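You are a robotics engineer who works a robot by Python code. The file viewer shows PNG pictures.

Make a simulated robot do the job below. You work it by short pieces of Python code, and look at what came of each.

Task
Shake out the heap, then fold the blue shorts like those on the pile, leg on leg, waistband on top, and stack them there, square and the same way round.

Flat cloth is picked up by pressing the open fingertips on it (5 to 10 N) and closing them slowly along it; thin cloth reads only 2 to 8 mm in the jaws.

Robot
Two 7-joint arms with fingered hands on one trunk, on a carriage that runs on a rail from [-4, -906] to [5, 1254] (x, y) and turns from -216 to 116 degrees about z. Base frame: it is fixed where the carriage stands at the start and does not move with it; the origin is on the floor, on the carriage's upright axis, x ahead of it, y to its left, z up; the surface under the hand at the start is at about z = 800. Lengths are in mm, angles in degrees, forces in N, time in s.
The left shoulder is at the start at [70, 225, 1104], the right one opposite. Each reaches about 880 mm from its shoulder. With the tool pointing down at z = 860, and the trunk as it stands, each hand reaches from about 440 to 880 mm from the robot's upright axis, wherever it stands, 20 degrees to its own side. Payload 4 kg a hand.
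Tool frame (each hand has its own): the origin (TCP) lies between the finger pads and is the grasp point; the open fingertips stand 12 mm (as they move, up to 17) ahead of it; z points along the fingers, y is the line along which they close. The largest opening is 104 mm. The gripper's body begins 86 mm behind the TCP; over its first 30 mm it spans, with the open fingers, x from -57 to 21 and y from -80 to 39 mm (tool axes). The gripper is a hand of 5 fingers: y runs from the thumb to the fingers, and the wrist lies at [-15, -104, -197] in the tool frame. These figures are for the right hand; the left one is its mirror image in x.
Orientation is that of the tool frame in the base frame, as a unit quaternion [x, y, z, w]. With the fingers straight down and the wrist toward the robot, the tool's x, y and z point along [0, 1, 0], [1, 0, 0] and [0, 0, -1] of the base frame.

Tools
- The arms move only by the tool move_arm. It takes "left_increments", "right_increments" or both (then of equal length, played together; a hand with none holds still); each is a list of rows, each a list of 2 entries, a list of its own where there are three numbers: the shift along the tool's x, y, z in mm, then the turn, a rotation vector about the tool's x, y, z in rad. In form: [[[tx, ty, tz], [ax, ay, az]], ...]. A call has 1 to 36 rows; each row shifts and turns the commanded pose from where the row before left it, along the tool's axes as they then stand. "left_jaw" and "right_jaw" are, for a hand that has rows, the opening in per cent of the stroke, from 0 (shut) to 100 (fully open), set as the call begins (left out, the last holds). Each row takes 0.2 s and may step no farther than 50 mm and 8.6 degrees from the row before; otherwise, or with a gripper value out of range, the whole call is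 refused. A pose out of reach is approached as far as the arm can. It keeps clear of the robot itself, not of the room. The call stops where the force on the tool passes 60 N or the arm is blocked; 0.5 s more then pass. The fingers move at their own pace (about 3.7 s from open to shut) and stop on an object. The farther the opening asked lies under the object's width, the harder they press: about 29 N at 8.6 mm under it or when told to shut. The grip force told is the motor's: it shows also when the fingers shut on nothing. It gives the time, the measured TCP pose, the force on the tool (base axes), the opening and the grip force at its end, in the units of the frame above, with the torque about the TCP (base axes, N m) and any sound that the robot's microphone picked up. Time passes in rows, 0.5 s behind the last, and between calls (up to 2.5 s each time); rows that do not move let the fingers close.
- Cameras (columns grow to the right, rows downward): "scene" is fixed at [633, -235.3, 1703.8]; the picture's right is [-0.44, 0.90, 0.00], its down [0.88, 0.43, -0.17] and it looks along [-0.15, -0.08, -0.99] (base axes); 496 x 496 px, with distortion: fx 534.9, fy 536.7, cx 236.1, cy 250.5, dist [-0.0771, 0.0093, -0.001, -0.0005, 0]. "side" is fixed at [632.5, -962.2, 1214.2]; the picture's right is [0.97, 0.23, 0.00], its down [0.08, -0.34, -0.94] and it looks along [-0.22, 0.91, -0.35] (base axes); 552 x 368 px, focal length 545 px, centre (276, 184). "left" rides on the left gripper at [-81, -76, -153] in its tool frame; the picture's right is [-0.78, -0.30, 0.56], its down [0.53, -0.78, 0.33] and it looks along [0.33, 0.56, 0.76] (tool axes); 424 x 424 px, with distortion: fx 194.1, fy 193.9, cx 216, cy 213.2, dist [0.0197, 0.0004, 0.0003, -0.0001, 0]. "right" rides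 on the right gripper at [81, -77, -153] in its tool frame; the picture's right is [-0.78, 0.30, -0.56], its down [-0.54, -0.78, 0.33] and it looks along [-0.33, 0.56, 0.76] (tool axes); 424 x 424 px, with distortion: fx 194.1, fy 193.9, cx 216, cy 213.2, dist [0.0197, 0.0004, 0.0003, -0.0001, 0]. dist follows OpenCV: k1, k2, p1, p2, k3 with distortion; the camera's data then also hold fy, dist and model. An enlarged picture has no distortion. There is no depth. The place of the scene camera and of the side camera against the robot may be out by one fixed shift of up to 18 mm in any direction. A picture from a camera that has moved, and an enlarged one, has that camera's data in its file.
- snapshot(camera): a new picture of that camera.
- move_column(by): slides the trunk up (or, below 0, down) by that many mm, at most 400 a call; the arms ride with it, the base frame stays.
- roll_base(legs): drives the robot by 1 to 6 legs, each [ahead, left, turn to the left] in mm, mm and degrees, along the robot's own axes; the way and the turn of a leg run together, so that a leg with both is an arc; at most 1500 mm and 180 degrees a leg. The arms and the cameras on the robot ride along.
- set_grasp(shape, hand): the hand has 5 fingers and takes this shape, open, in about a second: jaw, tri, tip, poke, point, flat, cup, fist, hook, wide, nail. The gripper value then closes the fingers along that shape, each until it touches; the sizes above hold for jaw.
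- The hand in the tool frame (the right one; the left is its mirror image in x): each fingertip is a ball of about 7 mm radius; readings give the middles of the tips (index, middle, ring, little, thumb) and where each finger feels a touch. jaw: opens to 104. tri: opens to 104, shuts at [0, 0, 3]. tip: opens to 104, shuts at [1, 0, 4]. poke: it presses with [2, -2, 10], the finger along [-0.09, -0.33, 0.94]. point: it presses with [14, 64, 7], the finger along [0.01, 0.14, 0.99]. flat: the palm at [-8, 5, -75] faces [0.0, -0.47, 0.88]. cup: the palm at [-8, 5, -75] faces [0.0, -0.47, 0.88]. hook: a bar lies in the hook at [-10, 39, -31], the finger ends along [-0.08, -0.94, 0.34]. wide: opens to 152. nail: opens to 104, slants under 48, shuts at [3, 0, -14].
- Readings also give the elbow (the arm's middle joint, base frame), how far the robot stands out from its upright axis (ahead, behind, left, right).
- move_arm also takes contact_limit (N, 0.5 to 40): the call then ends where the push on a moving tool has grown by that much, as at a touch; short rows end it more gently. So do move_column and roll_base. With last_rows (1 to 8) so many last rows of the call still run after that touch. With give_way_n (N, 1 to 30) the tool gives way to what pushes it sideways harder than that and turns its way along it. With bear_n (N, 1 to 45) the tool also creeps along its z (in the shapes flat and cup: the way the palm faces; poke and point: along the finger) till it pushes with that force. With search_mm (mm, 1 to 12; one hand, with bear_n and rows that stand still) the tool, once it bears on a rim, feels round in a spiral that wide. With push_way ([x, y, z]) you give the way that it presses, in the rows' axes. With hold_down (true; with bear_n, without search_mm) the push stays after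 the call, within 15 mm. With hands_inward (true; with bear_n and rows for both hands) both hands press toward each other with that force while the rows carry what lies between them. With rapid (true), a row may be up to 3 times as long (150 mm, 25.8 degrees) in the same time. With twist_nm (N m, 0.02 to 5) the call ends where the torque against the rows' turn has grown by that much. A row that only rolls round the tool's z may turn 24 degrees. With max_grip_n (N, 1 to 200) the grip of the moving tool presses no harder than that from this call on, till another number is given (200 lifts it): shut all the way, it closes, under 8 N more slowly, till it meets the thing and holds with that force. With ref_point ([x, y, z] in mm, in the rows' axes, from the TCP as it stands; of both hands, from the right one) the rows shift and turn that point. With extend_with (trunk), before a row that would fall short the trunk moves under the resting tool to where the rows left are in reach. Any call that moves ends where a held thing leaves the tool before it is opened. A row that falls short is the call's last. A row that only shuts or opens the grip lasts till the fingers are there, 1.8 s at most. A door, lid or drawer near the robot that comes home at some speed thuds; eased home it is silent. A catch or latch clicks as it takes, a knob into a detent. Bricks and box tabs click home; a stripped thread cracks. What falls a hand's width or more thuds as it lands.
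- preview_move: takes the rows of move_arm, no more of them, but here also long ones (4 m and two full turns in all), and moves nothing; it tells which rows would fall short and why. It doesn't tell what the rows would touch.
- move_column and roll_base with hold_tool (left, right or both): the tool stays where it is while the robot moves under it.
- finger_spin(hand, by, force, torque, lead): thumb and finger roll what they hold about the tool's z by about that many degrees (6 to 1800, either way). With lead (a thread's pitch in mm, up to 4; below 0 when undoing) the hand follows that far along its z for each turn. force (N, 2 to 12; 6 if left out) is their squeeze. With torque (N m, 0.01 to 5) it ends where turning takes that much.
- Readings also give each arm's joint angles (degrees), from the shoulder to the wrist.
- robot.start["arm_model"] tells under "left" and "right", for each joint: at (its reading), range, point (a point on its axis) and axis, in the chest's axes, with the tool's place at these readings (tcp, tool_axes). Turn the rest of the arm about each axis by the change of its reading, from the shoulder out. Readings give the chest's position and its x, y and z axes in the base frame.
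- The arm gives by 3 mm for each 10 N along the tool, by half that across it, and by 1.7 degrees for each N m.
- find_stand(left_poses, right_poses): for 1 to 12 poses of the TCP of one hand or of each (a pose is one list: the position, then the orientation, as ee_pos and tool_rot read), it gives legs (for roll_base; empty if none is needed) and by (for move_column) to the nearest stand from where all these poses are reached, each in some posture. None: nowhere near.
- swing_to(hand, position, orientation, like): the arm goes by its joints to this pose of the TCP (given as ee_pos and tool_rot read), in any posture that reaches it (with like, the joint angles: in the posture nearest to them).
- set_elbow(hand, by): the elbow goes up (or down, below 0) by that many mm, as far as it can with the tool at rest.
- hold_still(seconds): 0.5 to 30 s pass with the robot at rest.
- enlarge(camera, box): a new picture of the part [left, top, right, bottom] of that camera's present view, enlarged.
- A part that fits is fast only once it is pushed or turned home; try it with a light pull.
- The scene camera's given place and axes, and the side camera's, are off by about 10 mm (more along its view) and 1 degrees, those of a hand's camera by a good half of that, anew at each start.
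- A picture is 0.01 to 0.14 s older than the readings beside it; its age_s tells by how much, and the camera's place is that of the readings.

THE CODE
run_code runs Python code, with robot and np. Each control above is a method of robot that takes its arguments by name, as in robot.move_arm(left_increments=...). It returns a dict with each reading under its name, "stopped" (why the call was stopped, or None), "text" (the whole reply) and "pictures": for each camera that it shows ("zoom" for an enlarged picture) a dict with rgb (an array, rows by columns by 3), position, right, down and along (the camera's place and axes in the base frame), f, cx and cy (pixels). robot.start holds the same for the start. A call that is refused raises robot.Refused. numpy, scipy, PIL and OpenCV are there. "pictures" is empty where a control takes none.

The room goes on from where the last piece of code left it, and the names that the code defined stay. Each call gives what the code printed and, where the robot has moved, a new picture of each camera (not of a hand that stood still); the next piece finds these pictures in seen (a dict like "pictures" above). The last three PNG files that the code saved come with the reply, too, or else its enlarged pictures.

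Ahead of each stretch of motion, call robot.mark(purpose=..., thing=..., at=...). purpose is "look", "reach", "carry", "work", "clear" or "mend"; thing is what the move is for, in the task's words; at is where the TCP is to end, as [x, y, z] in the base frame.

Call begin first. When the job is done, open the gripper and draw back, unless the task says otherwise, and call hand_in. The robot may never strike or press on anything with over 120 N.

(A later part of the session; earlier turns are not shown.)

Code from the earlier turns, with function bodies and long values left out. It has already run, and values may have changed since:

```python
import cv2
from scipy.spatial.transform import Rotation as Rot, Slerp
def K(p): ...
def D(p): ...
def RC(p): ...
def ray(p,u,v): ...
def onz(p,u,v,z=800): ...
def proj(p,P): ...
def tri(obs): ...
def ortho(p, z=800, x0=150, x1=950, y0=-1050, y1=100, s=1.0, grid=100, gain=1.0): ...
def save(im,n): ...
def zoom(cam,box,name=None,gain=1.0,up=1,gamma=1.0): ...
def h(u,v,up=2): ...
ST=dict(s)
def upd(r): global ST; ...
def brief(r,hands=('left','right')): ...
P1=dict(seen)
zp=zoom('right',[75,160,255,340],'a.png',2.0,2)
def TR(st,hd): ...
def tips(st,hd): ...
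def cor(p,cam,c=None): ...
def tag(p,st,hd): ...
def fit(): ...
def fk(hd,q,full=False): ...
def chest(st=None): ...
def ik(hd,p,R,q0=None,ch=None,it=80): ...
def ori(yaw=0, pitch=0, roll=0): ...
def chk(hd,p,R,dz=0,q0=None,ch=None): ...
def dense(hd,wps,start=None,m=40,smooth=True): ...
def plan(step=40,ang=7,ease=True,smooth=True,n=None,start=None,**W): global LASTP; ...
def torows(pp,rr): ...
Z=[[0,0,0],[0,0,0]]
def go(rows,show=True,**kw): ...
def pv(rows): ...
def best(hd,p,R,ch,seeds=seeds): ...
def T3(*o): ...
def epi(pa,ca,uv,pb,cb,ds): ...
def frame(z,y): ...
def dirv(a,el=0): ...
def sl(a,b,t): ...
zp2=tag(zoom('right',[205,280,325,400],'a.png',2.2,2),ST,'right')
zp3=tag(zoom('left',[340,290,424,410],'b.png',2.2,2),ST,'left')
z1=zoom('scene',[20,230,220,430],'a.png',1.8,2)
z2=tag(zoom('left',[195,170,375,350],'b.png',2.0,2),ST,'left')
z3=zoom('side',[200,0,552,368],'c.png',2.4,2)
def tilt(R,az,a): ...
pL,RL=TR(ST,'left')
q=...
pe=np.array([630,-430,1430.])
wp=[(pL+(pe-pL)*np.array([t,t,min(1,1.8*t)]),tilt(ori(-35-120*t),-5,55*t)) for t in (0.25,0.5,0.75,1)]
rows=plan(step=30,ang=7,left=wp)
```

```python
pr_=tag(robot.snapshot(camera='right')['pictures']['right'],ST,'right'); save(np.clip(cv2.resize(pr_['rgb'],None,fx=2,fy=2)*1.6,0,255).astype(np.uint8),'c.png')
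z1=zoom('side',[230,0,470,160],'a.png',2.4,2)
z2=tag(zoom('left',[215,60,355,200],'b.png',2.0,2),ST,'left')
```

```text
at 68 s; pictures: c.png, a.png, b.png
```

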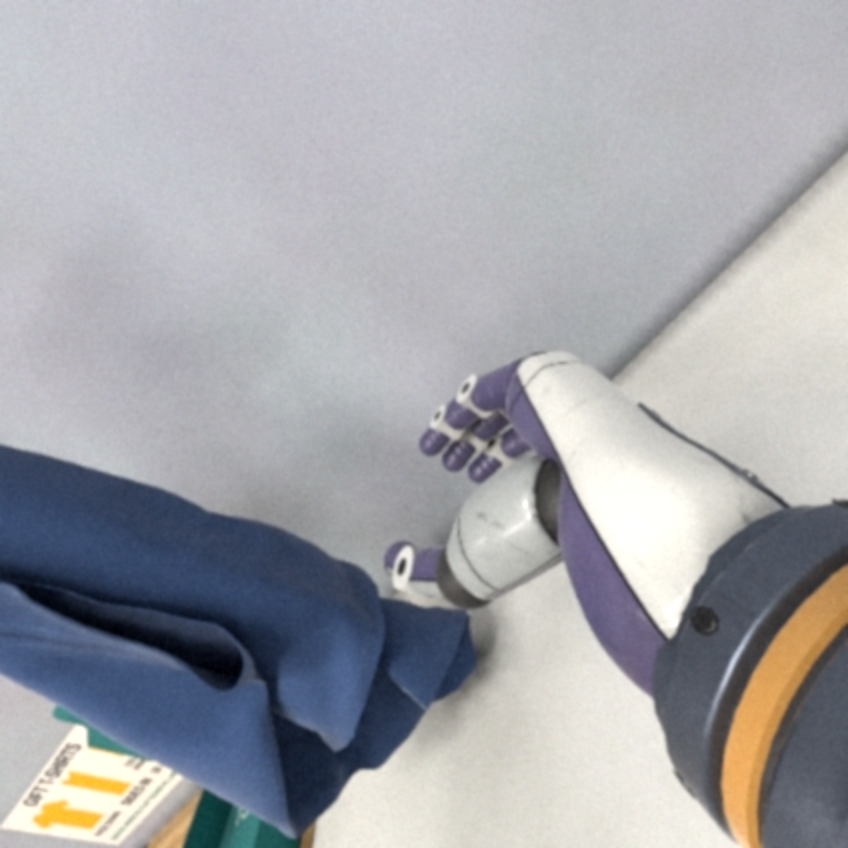

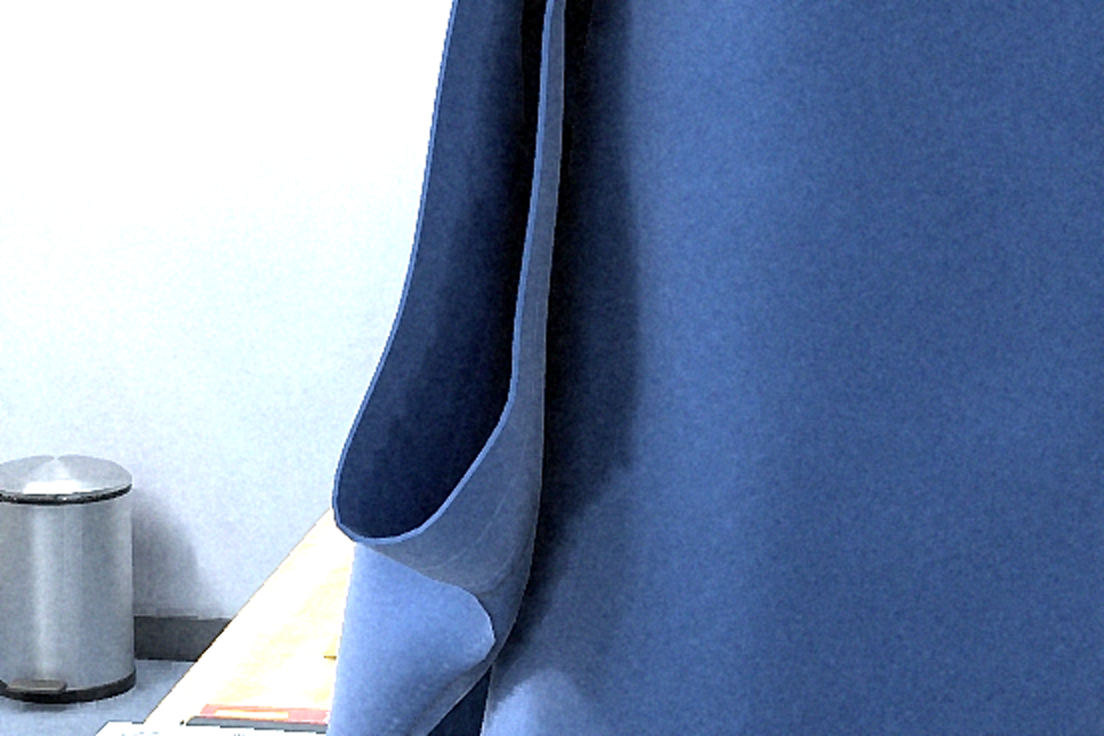

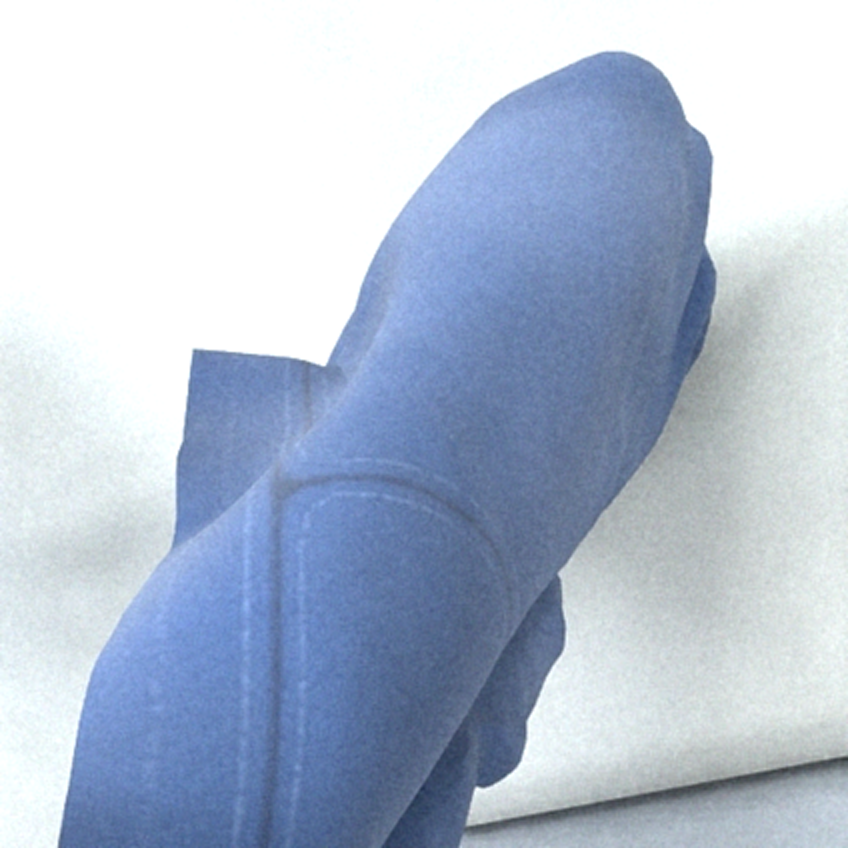

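```python
z3=tag(zoom('right',[30,260,190,420],'a.png',2.6,2),ST,'right')
z1=zoom('side',[230,0,470,160],'b.png',2.4,2)
z2=tag(zoom('left',[215,60,355,200],None,2.0,2),ST,'left')
z4=zoom('scene',[20,160,160,300],'c.png',1.8,2)
```

```text
at 68 s; pictures: a.png, b.png, c.png
```

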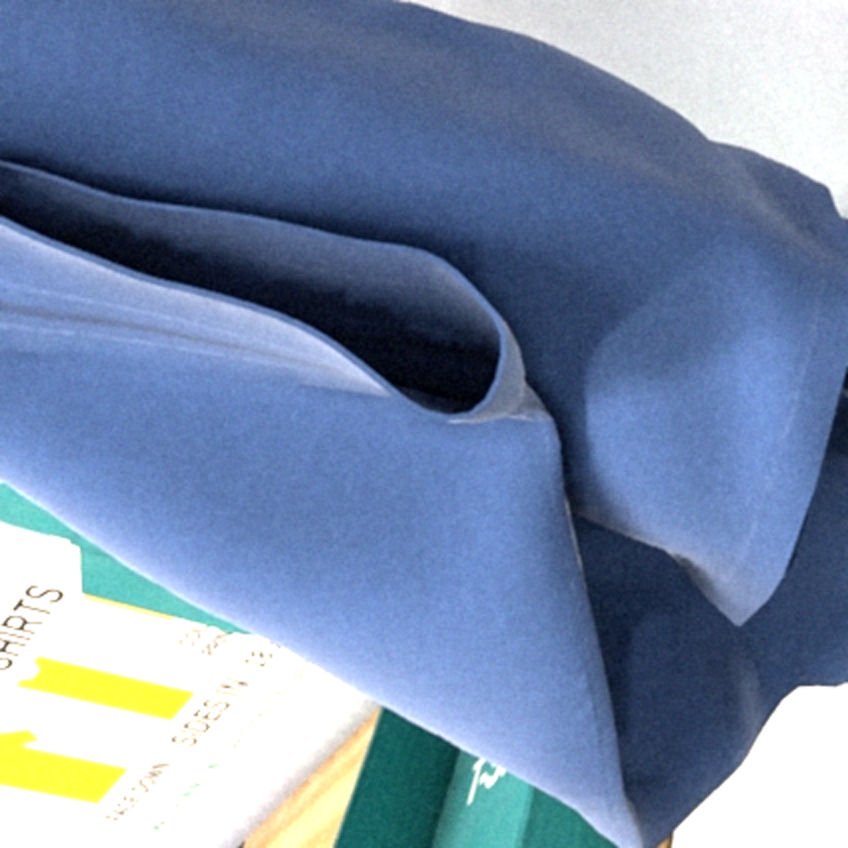

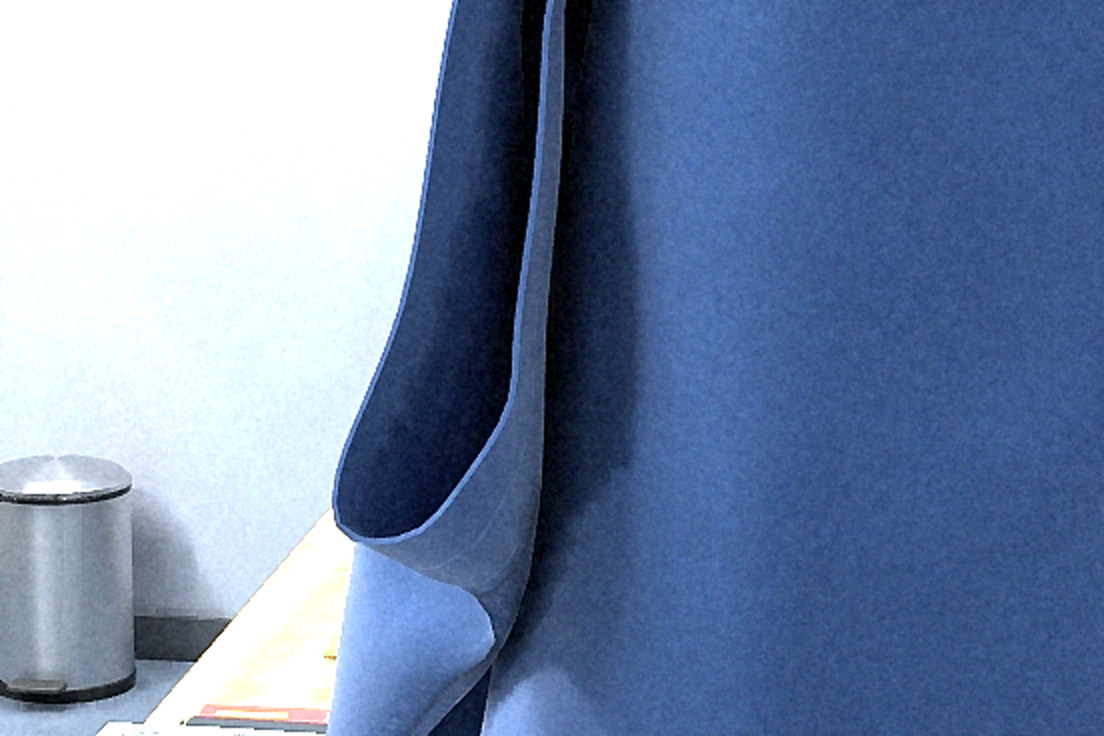

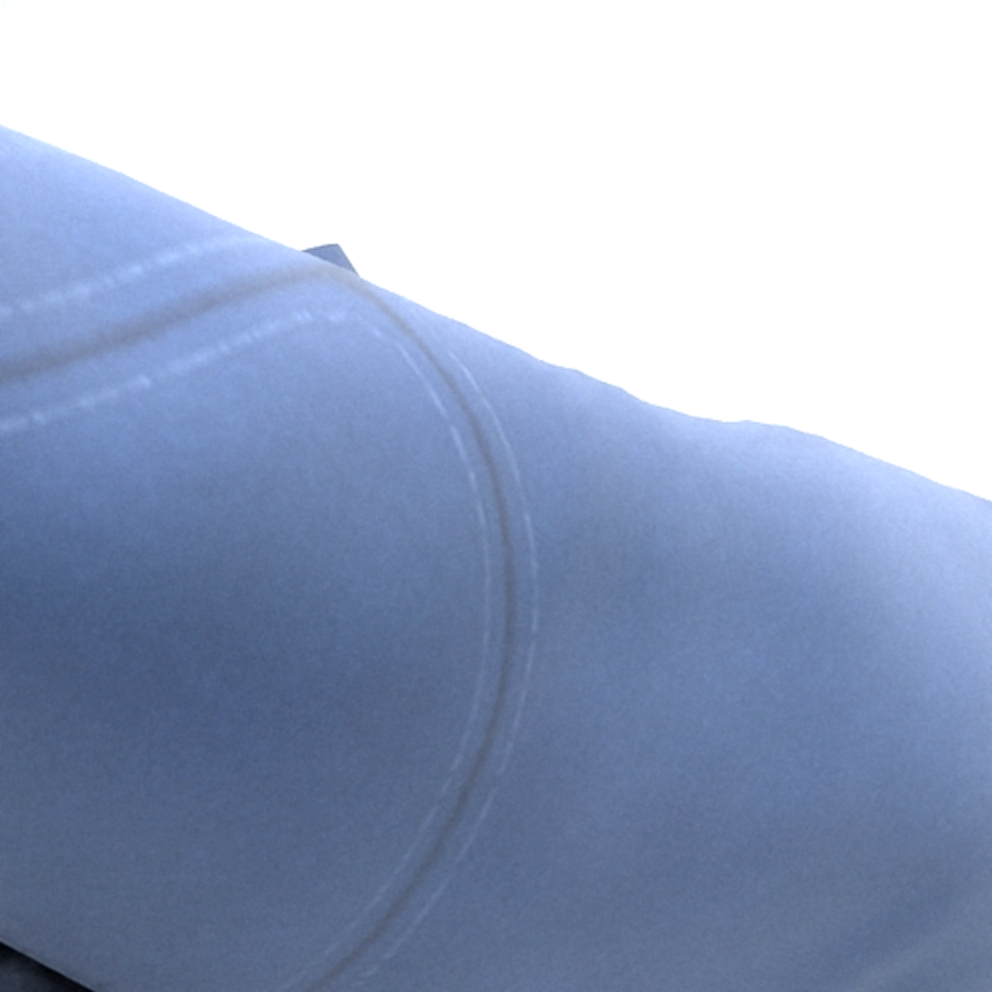

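```python
print('outer corner');T3(('side',z1,h(336,520)),('right',z3,h(445,414)),('left',z2,h(193,350)),('scene',z4,h(337,244)))
print('bottom');T3(('side',z1,h(420,535)),('right',z3,h(502,345)))
print('inner bend');T3(('side',z1,h(507,410)),('right',z3,h(415,250)))
print('outer mid');T3(('side',z1,h(395,325)),('right',z3,h(290,318)))
print('kink');T3(('side',z1,h(495,640)),('right',z3,h(553,420)))
print('seam end');T3(('side',z1,h(440,582)),('left',z2,h(305,360)))
print('C leg corner');T3(('side',z1,h(560,668)),('right',z3,h(590,380)))
def Vt(X): return dict(side=(proj(cor(z1,'side'),X)*2).round().tolist(),right=(proj(cor(z3,'right'),X)*2).round().tolist())
print('C panel');epi(z1,'side',h(600,500),z3,'right',range(480,620,15))
```

```text
outer corner
[ 564. -489. 1103.] [2.7, 2.6, 1.2, 1.3]
bottom
[ 581. -493. 1099.] [0.3, 0.3]
inner bend
[ 597. -492. 1126.] [2.5, 2.5]
outer mid
[ 574. -487. 1143.] [4.2, 4.2]
kink
[ 592. -455. 1068.] [0.3, 0.3]
seam end
[ 583. -460. 1081.] [2.8, 2.8]
C leg corner
[ 606. -456. 1062.] [0.7, 0.7]
C panel
   [ 616. -501. 1109.] [526. 197.]
   [ 615. -486. 1105.] [510. 236.]
   [ 614. -472. 1102.] [495. 273.]
   [ 613. -457. 1099.] [480. 309.]
   [ 612. -443. 1096.] [466. 344.]
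   [ 611. -428. 1092.] [452. 378.]
   [ 610. -413. 1089.] [438. 411.]
   [ 609. -399. 1086.] [425. 443.]
   [ 608. -384. 1083.] [412. 474.]
   [ 606. -370. 1079.] [399. 504.]
at 68 s; pictures: none, as the robot has not moved
```

```python
Rr=frame(dirv(70,-8),dirv(-20))
rows=plan(step=25,right=[([568,-560,1118],frame(dirv(66,-6),dirv(-24))),([581,-497,1120],Rr),([590,-463,1116],Rr)])
pv(rows)
robot.mark(purpose='reach',thing='other waistband corner of the blue shorts',at=[590,-463,1116])
r=go(rows)
z3=tag(zoom('right',[110,140,290,320],'a.png',2.6,2),ST,'right')
z1=zoom('side',[230,0,470,160],'b.png',2.4,2)
z2=tag(zoom('left',[205,60,345,200],'c.png',2.0,2),ST,'left')
```

```text
10 rows: every row is in reach
right fingertips at the last pose, as now bent (base frame): [[621.0, -469.0, 1122.0], [619.0, -471.0, 1105.0], [618.0, -477.0, 1090.0], [615.0, -491.0, 1076.0], [561.0, -449.0, 1116.0]]
t 70.2 stopped: None
  right [590.0, -462.7, 1116.7] [0.618, 0.43, 0.539, -0.378] F [-1.3, -0.3, 1.1] gap 47.6 gf 0.2 q [37.3, 38.2, -52.4, 115.1, 0.1, -33.1, 137.1]
   right joints allow a turn about the tool's z of [170.0, -360.0]
at 72 s; pictures: scene, right, side, a.png, b.png, c.png
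```

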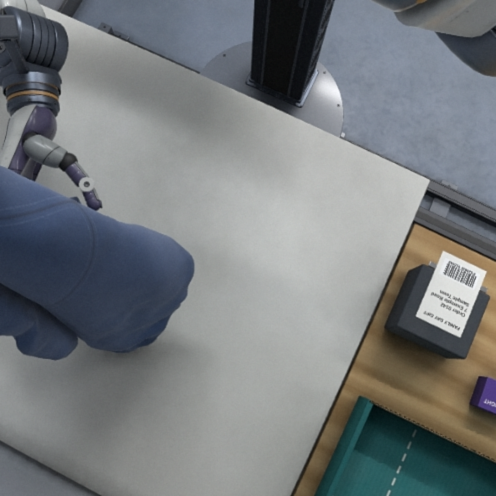

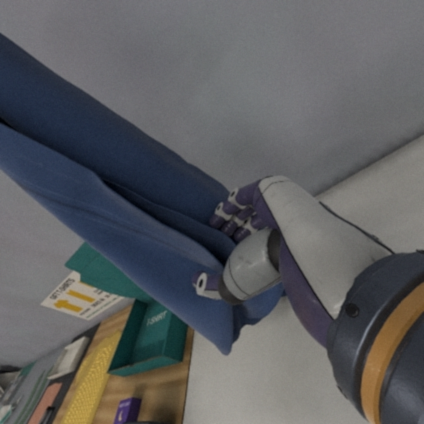

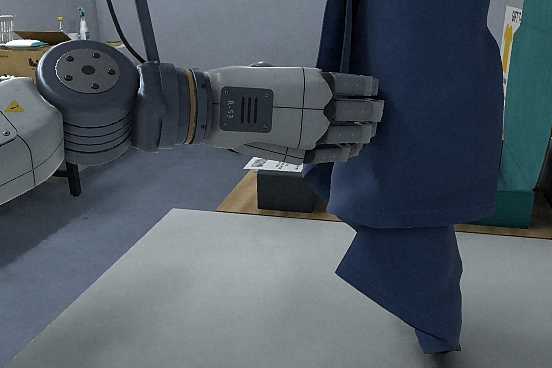

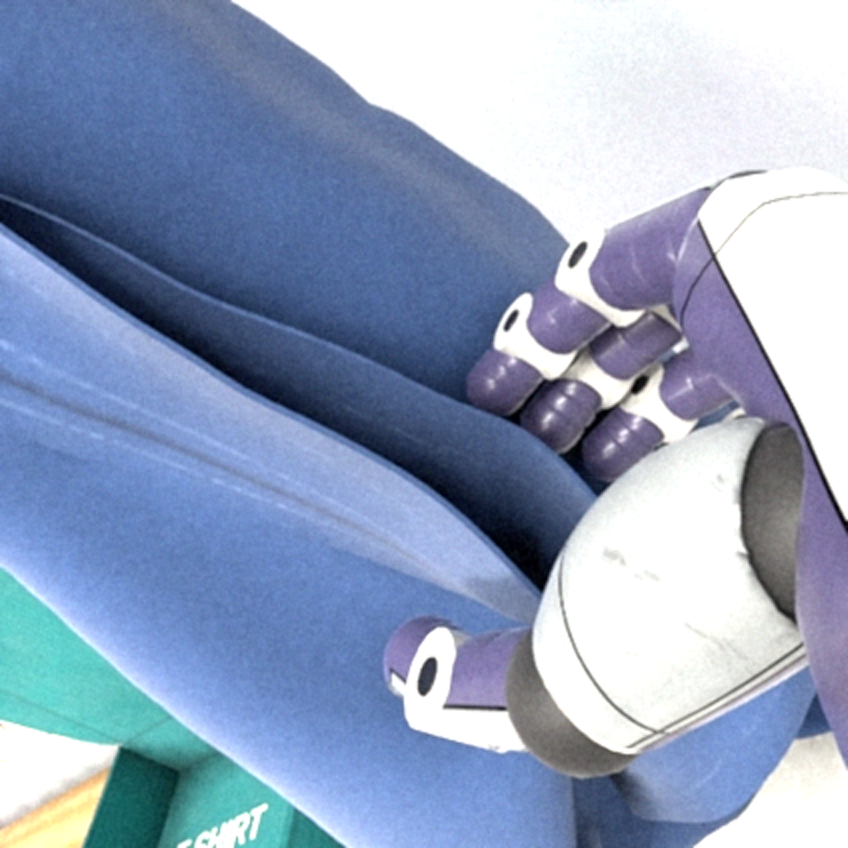

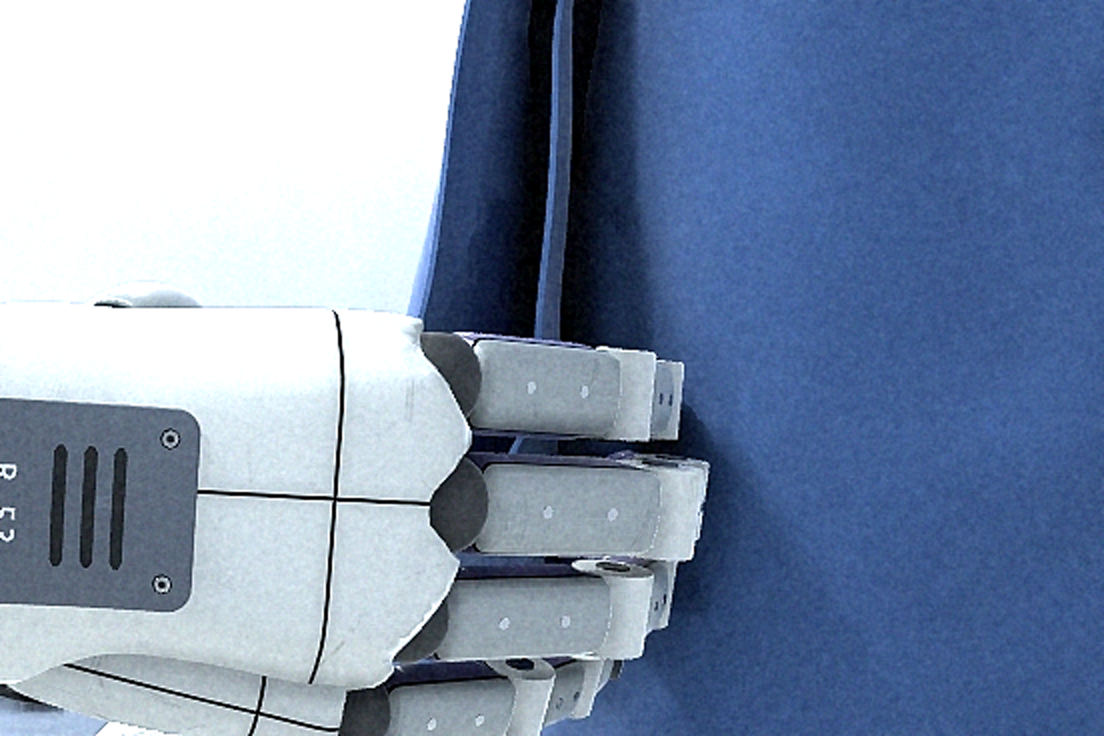

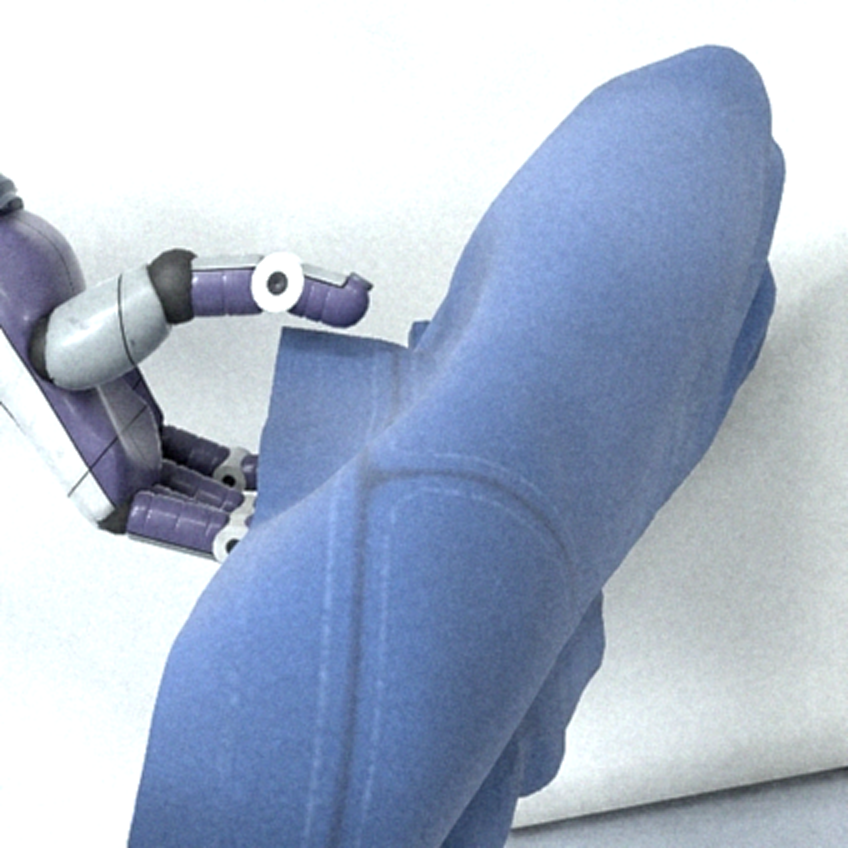

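```python
rows=plan(step=3,ease=False,right=[([588,-450,1115],frame(dirv(76,-8),dirv(-14)))]); rows['right_increments']+=[Z]*4
robot.mark(purpose='reach',thing='other waistband corner of the blue shorts',at=[588,-450,1115])
r=go(rows,right_jaw=0)
z3=tag(zoom('right',[110,140,290,320],'a.png',2.6,2),ST,'right')
z2=tag(zoom('left',[205,60,345,200],'c.png',2.0,2),ST,'left')
```

```text
t 74.4 stopped: None
  right [588.6, -450.3, 1114.7] [0.594, 0.468, 0.517, -0.401] F [-0.7, -0.3, 1.0] gap 0.0 gf 0.1 q [42.0, 39.7, -56.8, 112.1, 6.5, -26.1, 134.0]
   left_mean force [-0.09, -0.09, -1.33]
   right_mean force [-0.62, -0.42, 0.69]
   right joints allow a turn about the tool's z of [170.0, -360.0]
at 76 s; pictures: scene, right, side, a.png, c.png
```

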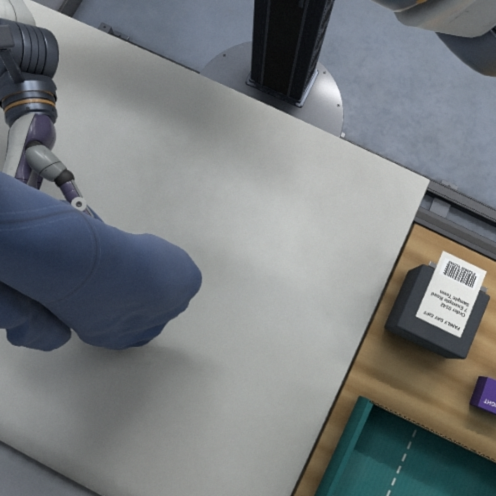

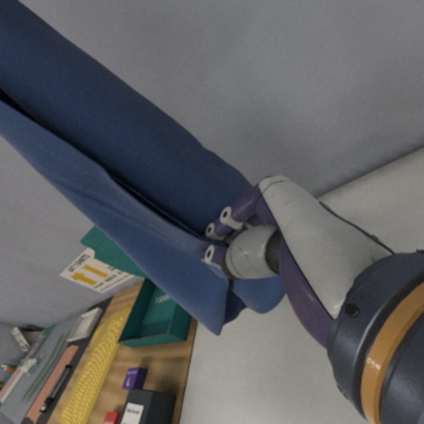

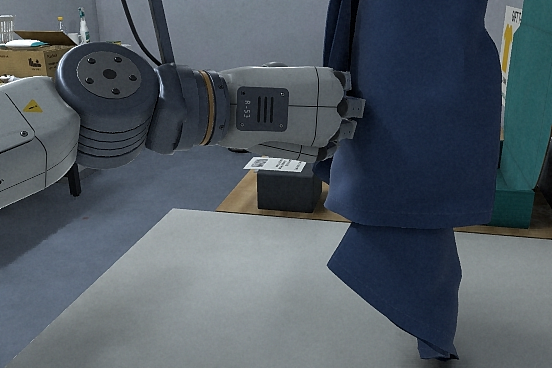

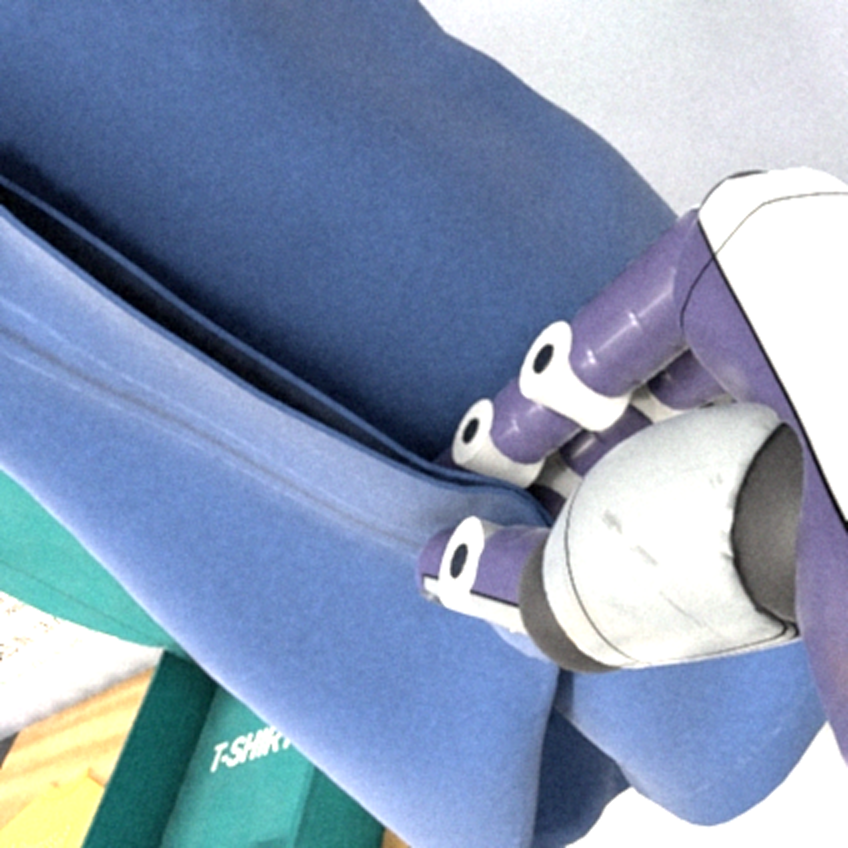

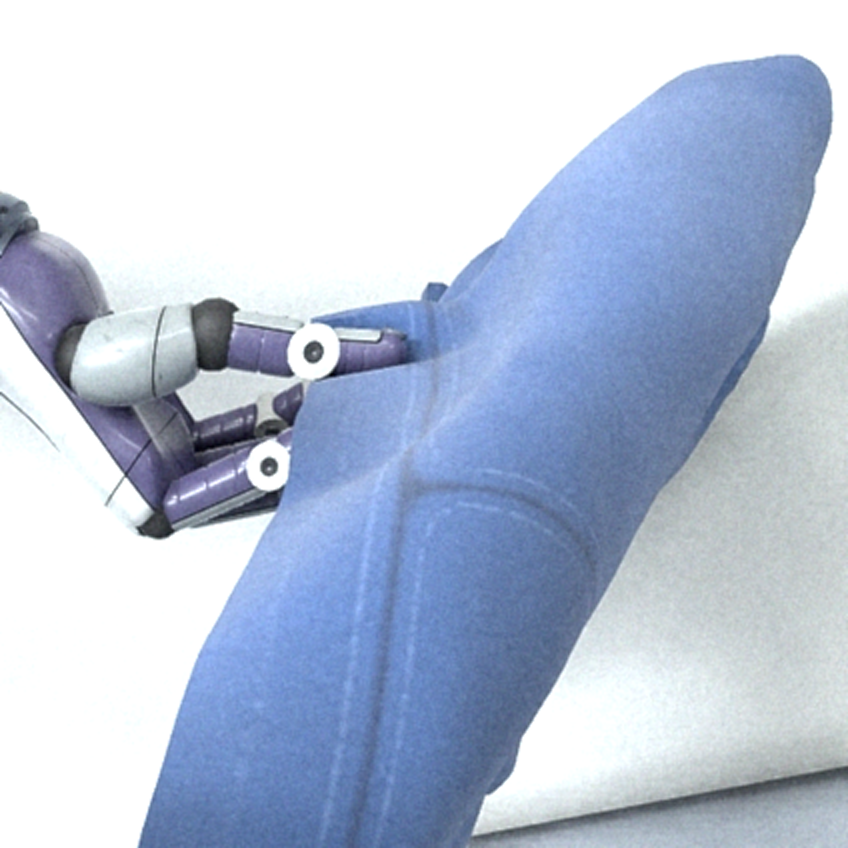

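```python
pL,RL=TR(ST,'left'); pR,RR=TR(ST,'right')
m0=(pL+pR)/2; m1=np.array([640,-445,1345.]); d0=(pL-pR); L0=np.linalg.norm(d0); d0/=L0; d1=np.array([0,1.,0])
RLe=ori(0,20); RRe=ori(0,20)
wl=[];wr=[]
for t in np.linspace(0,1,7)[1:]:
    a=np.arccos(d0@d1); d=(np.sin((1-t)*a)*d0+np.sin(t*a)*d1)/np.sin(a)
    Lh=(L0+(318-L0)*t-28*np.sin(np.pi*t))/2; m=m0+(m1-m0)*t
    wl.append((m+d*Lh,tilt(ori(-155+155*t),-5*(1-t),55-35*t))); wr.append((m-d*Lh,sl(RR,RRe,t)))
rows=plan(step=30,ang=7.5,left=wl,right=wr); pv(rows)
robot.mark(purpose='work',thing='blue shorts (spread by the waistband)',at=list(wr[-1][0]))
r=go(rows)
```

```text
23 rows: every row is in reach
left fingertips at the last pose, as now bent (base frame): [[648.0, -293.0, 1341.0], [642.0, -274.0, 1342.0], [640.0, -259.0, 1343.0], [637.0, -244.0, 1356.0], [634.0, -287.0, 1340.0]]
right fingertips at the last pose, as now bent (base frame): [[647.0, -597.0, 1342.0], [646.0, -616.0, 1340.0], [640.0, -631.0, 1344.0], [639.0, -646.0, 1357.0], [635.0, -603.0, 1338.0]]
t 82.2 stopped: None
  left [640.5, -285.7, 1343.8] [0.697, 0.696, 0.124, 0.122] F [0.0, -0.3, -0.8] gap 0.0 gf 28.9 q [103.0, 38.8, -68.8, 97.6, 56.1, -85.6, 53.3]
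  right [641.2, -604.1, 1344.7] [0.697, 0.697, 0.122, 0.119] F [-0.4, 0.0, -1.6] gap 0.0 gf 29.2 q [112.4, 39.9, -81.5, 97.1, 62.3, -79.7, 58.1]
   left joints allow a turn about the tool's z of [130.0, -130.0]
   right joints allow a turn about the tool's z of [130.0, -130.0]
at 82 s; pictures: scene, right, left, side
```

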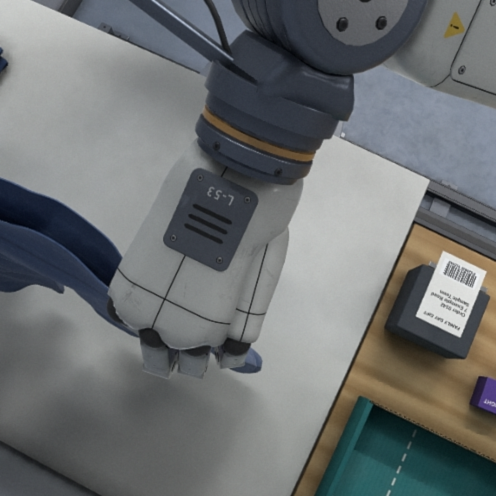

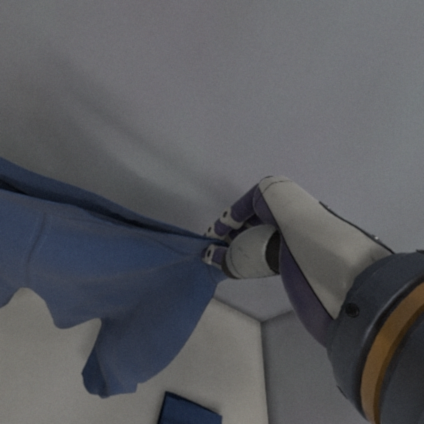

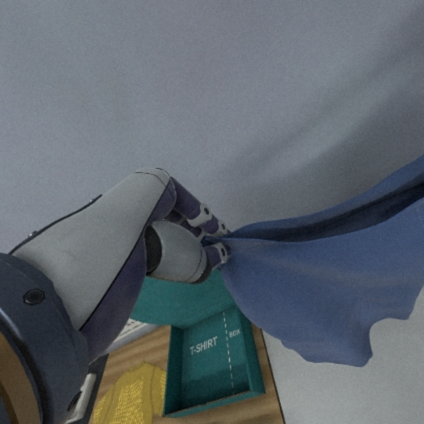

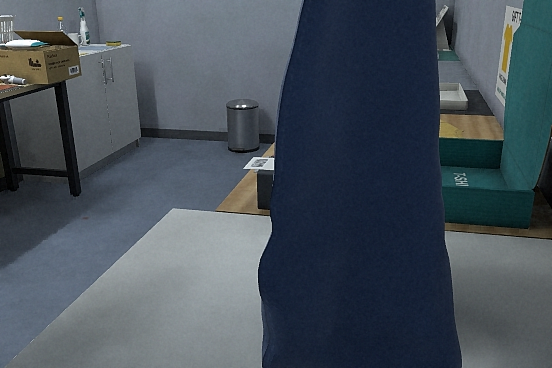

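```python
rows=plan(step=3,ease=False,left=[([640,-277,1345],RLe)],right=[([640,-613,1345],RRe)])
for k in rows: rows[k]+=[Z]*2
robot.mark(purpose='work',thing='blue shorts (draw the waistband taut)',at=[640,-613,1345])
r=go(rows)
z3=tag(zoom('right',[0,150,274,424],'a.png',2.4,2),ST,'right')
z2=tag(zoom('left',[180,140,424,384],'b.png',2.0,2),ST,'left')
```

```text
t 84.4 stopped: None
  left [639.7, -278.7, 1344.8] [0.697, 0.695, 0.124, 0.123] F [-0.1, -4.3, -0.8] gap 0.0 gf 29.0 q [102.8, 39.7, -68.4, 97.8, 56.5, -85.4, 52.6]
  right [640.2, -612.0, 1344.4] [0.695, 0.698, 0.121, 0.123] F [0.0, 4.2, -1.6] gap 0.0 gf 30.0 q [112.2, 41.0, -81.3, 97.7, 62.2, -79.5, 57.2]
   left_mean force [-0.06, -4.02, -0.76]
   right_mean force [-0.21, 3.89, -1.5]
   left joints allow a turn about the tool's z of [130.0, -130.0]
   right joints allow a turn about the tool's z of [130.0, -140.0]
at 86 s; pictures: scene, right, left, side, a.png, b.png
```

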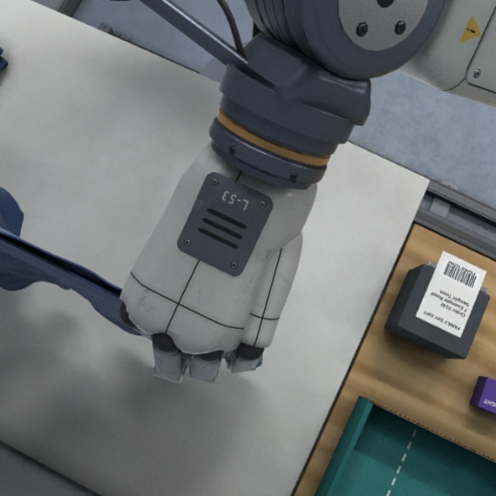

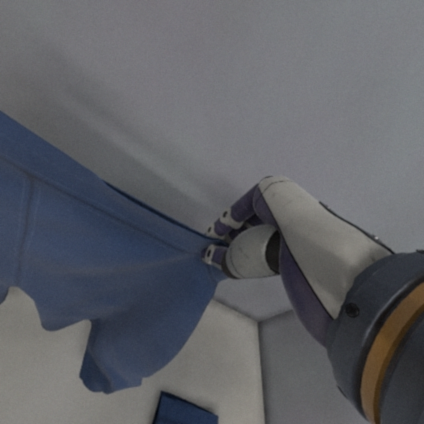

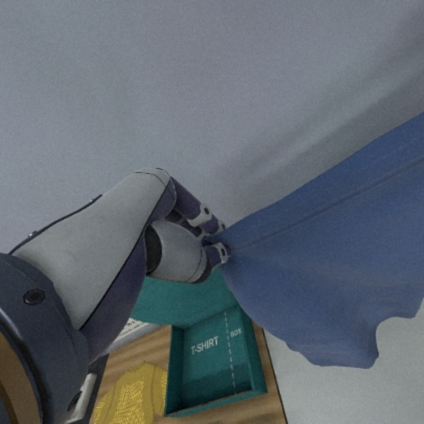

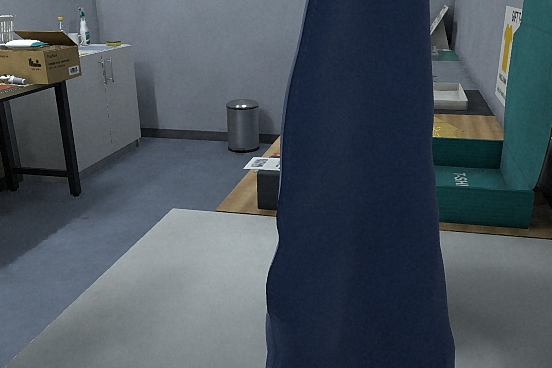

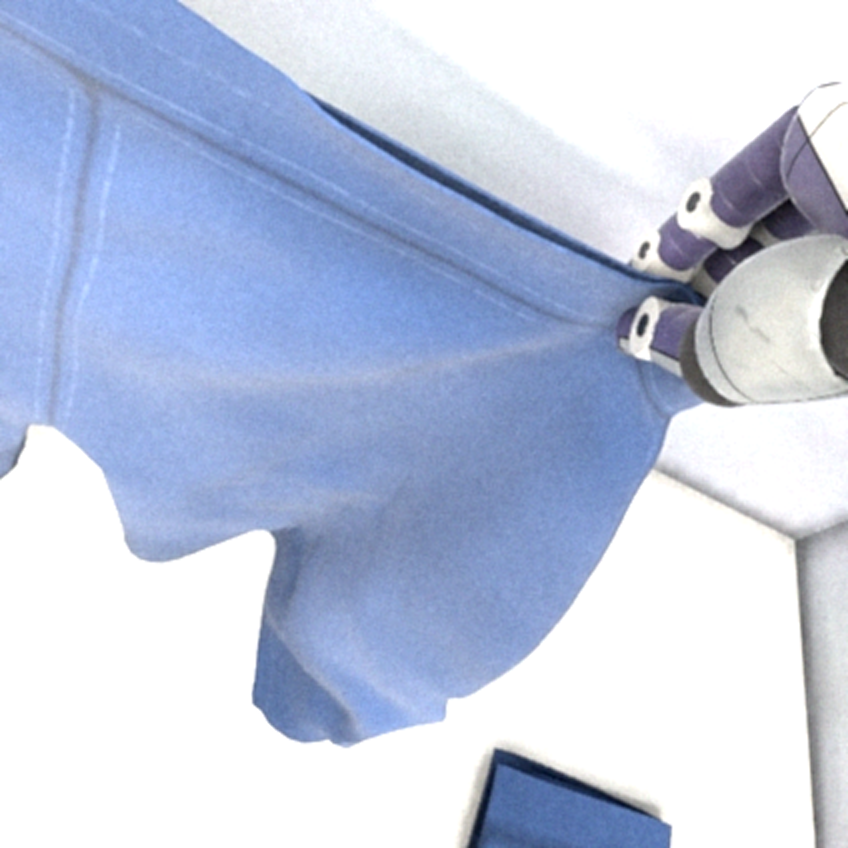

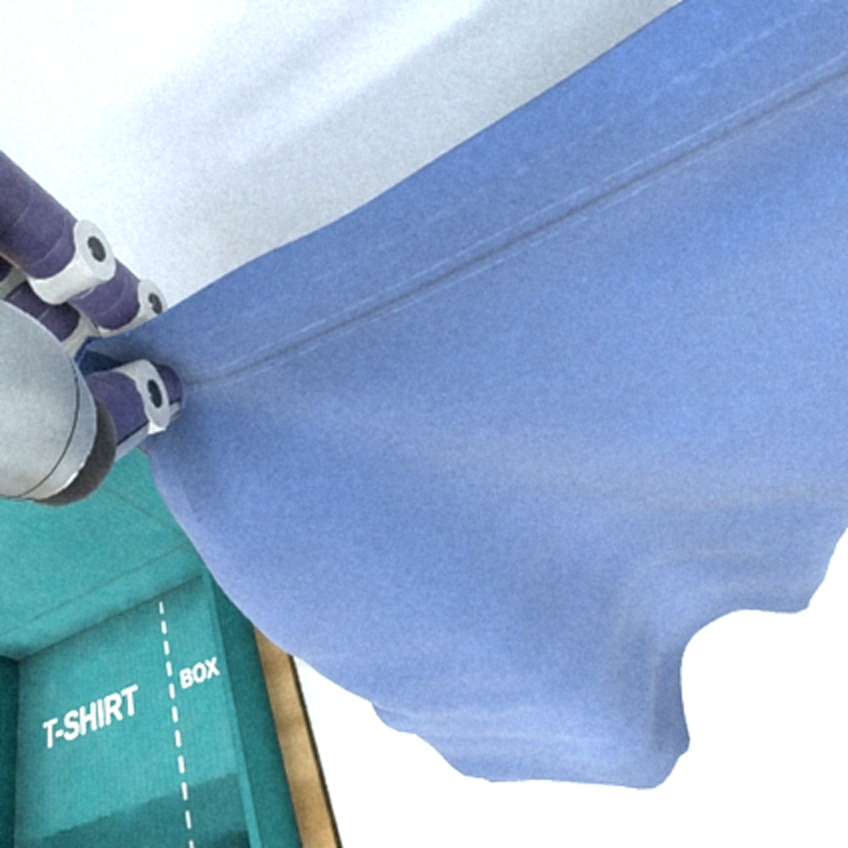

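```python
def both(pts,Rs=None,w=330,yc=None):
    out={}
    for hd,sg in(('left',1),('right',-1)):
        p0,r0=TR(ST,hd)
        pp=np.array([p0]+[np.array(p)+[0,sg*w/2,0] for p in pts]); rr=Rot.concatenate([r0]+list(Rs))
        out[hd+'_increments']=torows(pp,rr)
    return out
yc=-445
pts=[[645,yc,1365],[675,yc,1420],[635,yc,1335],[675,yc,1420],[635,yc,1335],[675,yc,1420],[635,yc,1335],[650,yc,1350],[650,yc,1350]]
rows=both(pts,[RLe]*len(pts))
robot.mark(purpose='work',thing='heap (shake out the blue shorts)',at=[650,yc-165,1350])
r=go(rows,rapid=True)
```

```text
t 88.7 stopped: None
  left [650.7, -279.4, 1348.8] [0.695, 0.699, 0.119, 0.12] F [-0.3, -3.0, -0.8] gap 0.0 gf 29.1 q [102.8, 38.1, -67.9, 94.7, 56.4, -85.4, 51.2]
  right [650.3, -611.6, 1349.2] [0.697, 0.695, 0.124, 0.124] F [-0.7, 2.5, -2.0] gap 0.0 gf 29.1 q [111.6, 39.9, -80.5, 95.5, 61.4, -79.4, 56.4]
   left joints allow a turn about the tool's z of [130.0, -130.0]
   right joints allow a turn about the tool's z of [130.0, -130.0]
at 89 s; pictures: scene, right, left, side
```

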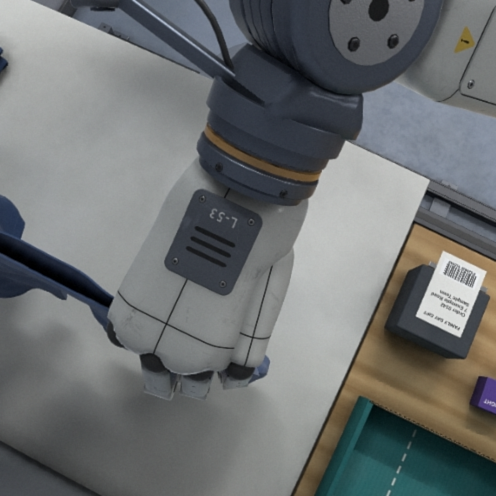

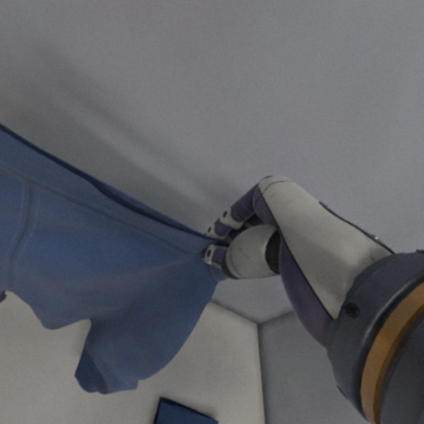

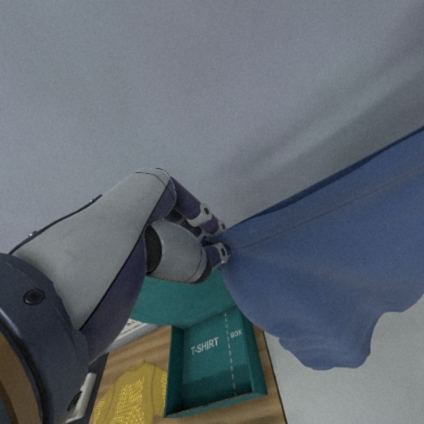

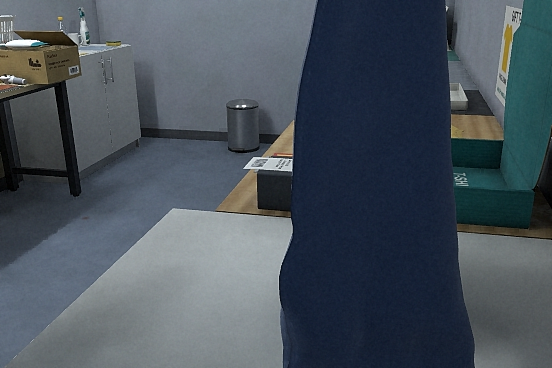

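```python
print('table near right',onz(cor(P1['right'],'right'),250.5,421,799).round(),onz(cor(zp2,'right'),*h(758,745),799).round())
print('table far right',onz(cor(P1['right'],'right'),275,178,799).round())
print('far right corner (now)',onz(cor(z3,'right'),*h(797,540),799).round())
for n,a,b in (('far left',(415,36),None),('far right',(700,250),(411,95)),('near left',(48,528),(212,772)),('near right',(665,840),(600,615)),('low near left',(38,483),(162,735))):
    if b: print(n,end=' ');T3(('right',zp,h(*a)),('right',zp2,h(*b)))
print('far left',end=' ');T3(('right',zp,h(415,36)),('left',zp3,h(362,181)),('right',z3,h(498,765)))
print('far right',end=' ');T3(('right',zp,h(700,250)),('right',zp2,h(411,95)),('left',zp3,h(713,85)))
save(ortho(cor(zp2,'right'),z=830,x0=280,x1=680,y0=-1200,y1=-780,s=2.2,grid=50,gain=2.0),'a.png')
save(np.clip(cv2.resize(P1['right']['rgb'],None,fx=2,fy=2,interpolation=cv2.INTER_CUBIC)*1.5,0,255).astype(np.uint8),'b.png')
save(np.clip(cv2.resize(seen['right']['rgb'],None,fx=2,fy=2,interpolation=cv2.INTER_CUBIC)*1.8,0,255).astype(np.uint8),'c.png')
```

```text
table near right [  223. -1266.   799.] [  215. -1267.   799.]
table far right [  901. -1214.   799.]
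far right corner (now) [  936. -1273.   799.]
far right [  596. -1042.   827.] [0.5, 0.5]
near left [ 343. -849.  830.] [0.4, 0.4]
near right [  328. -1116.   831.] [1.0, 1.0]
low near left [ 356. -837.  813.] [1.0, 1.0]
far left [ 608. -855.  819.] [2.7, 1.2, 1.8]
far right [  596. -1042.   826.] [1.4, 0.9, 1.8]
at 89 s; pictures: a.png, b.png, c.png
```

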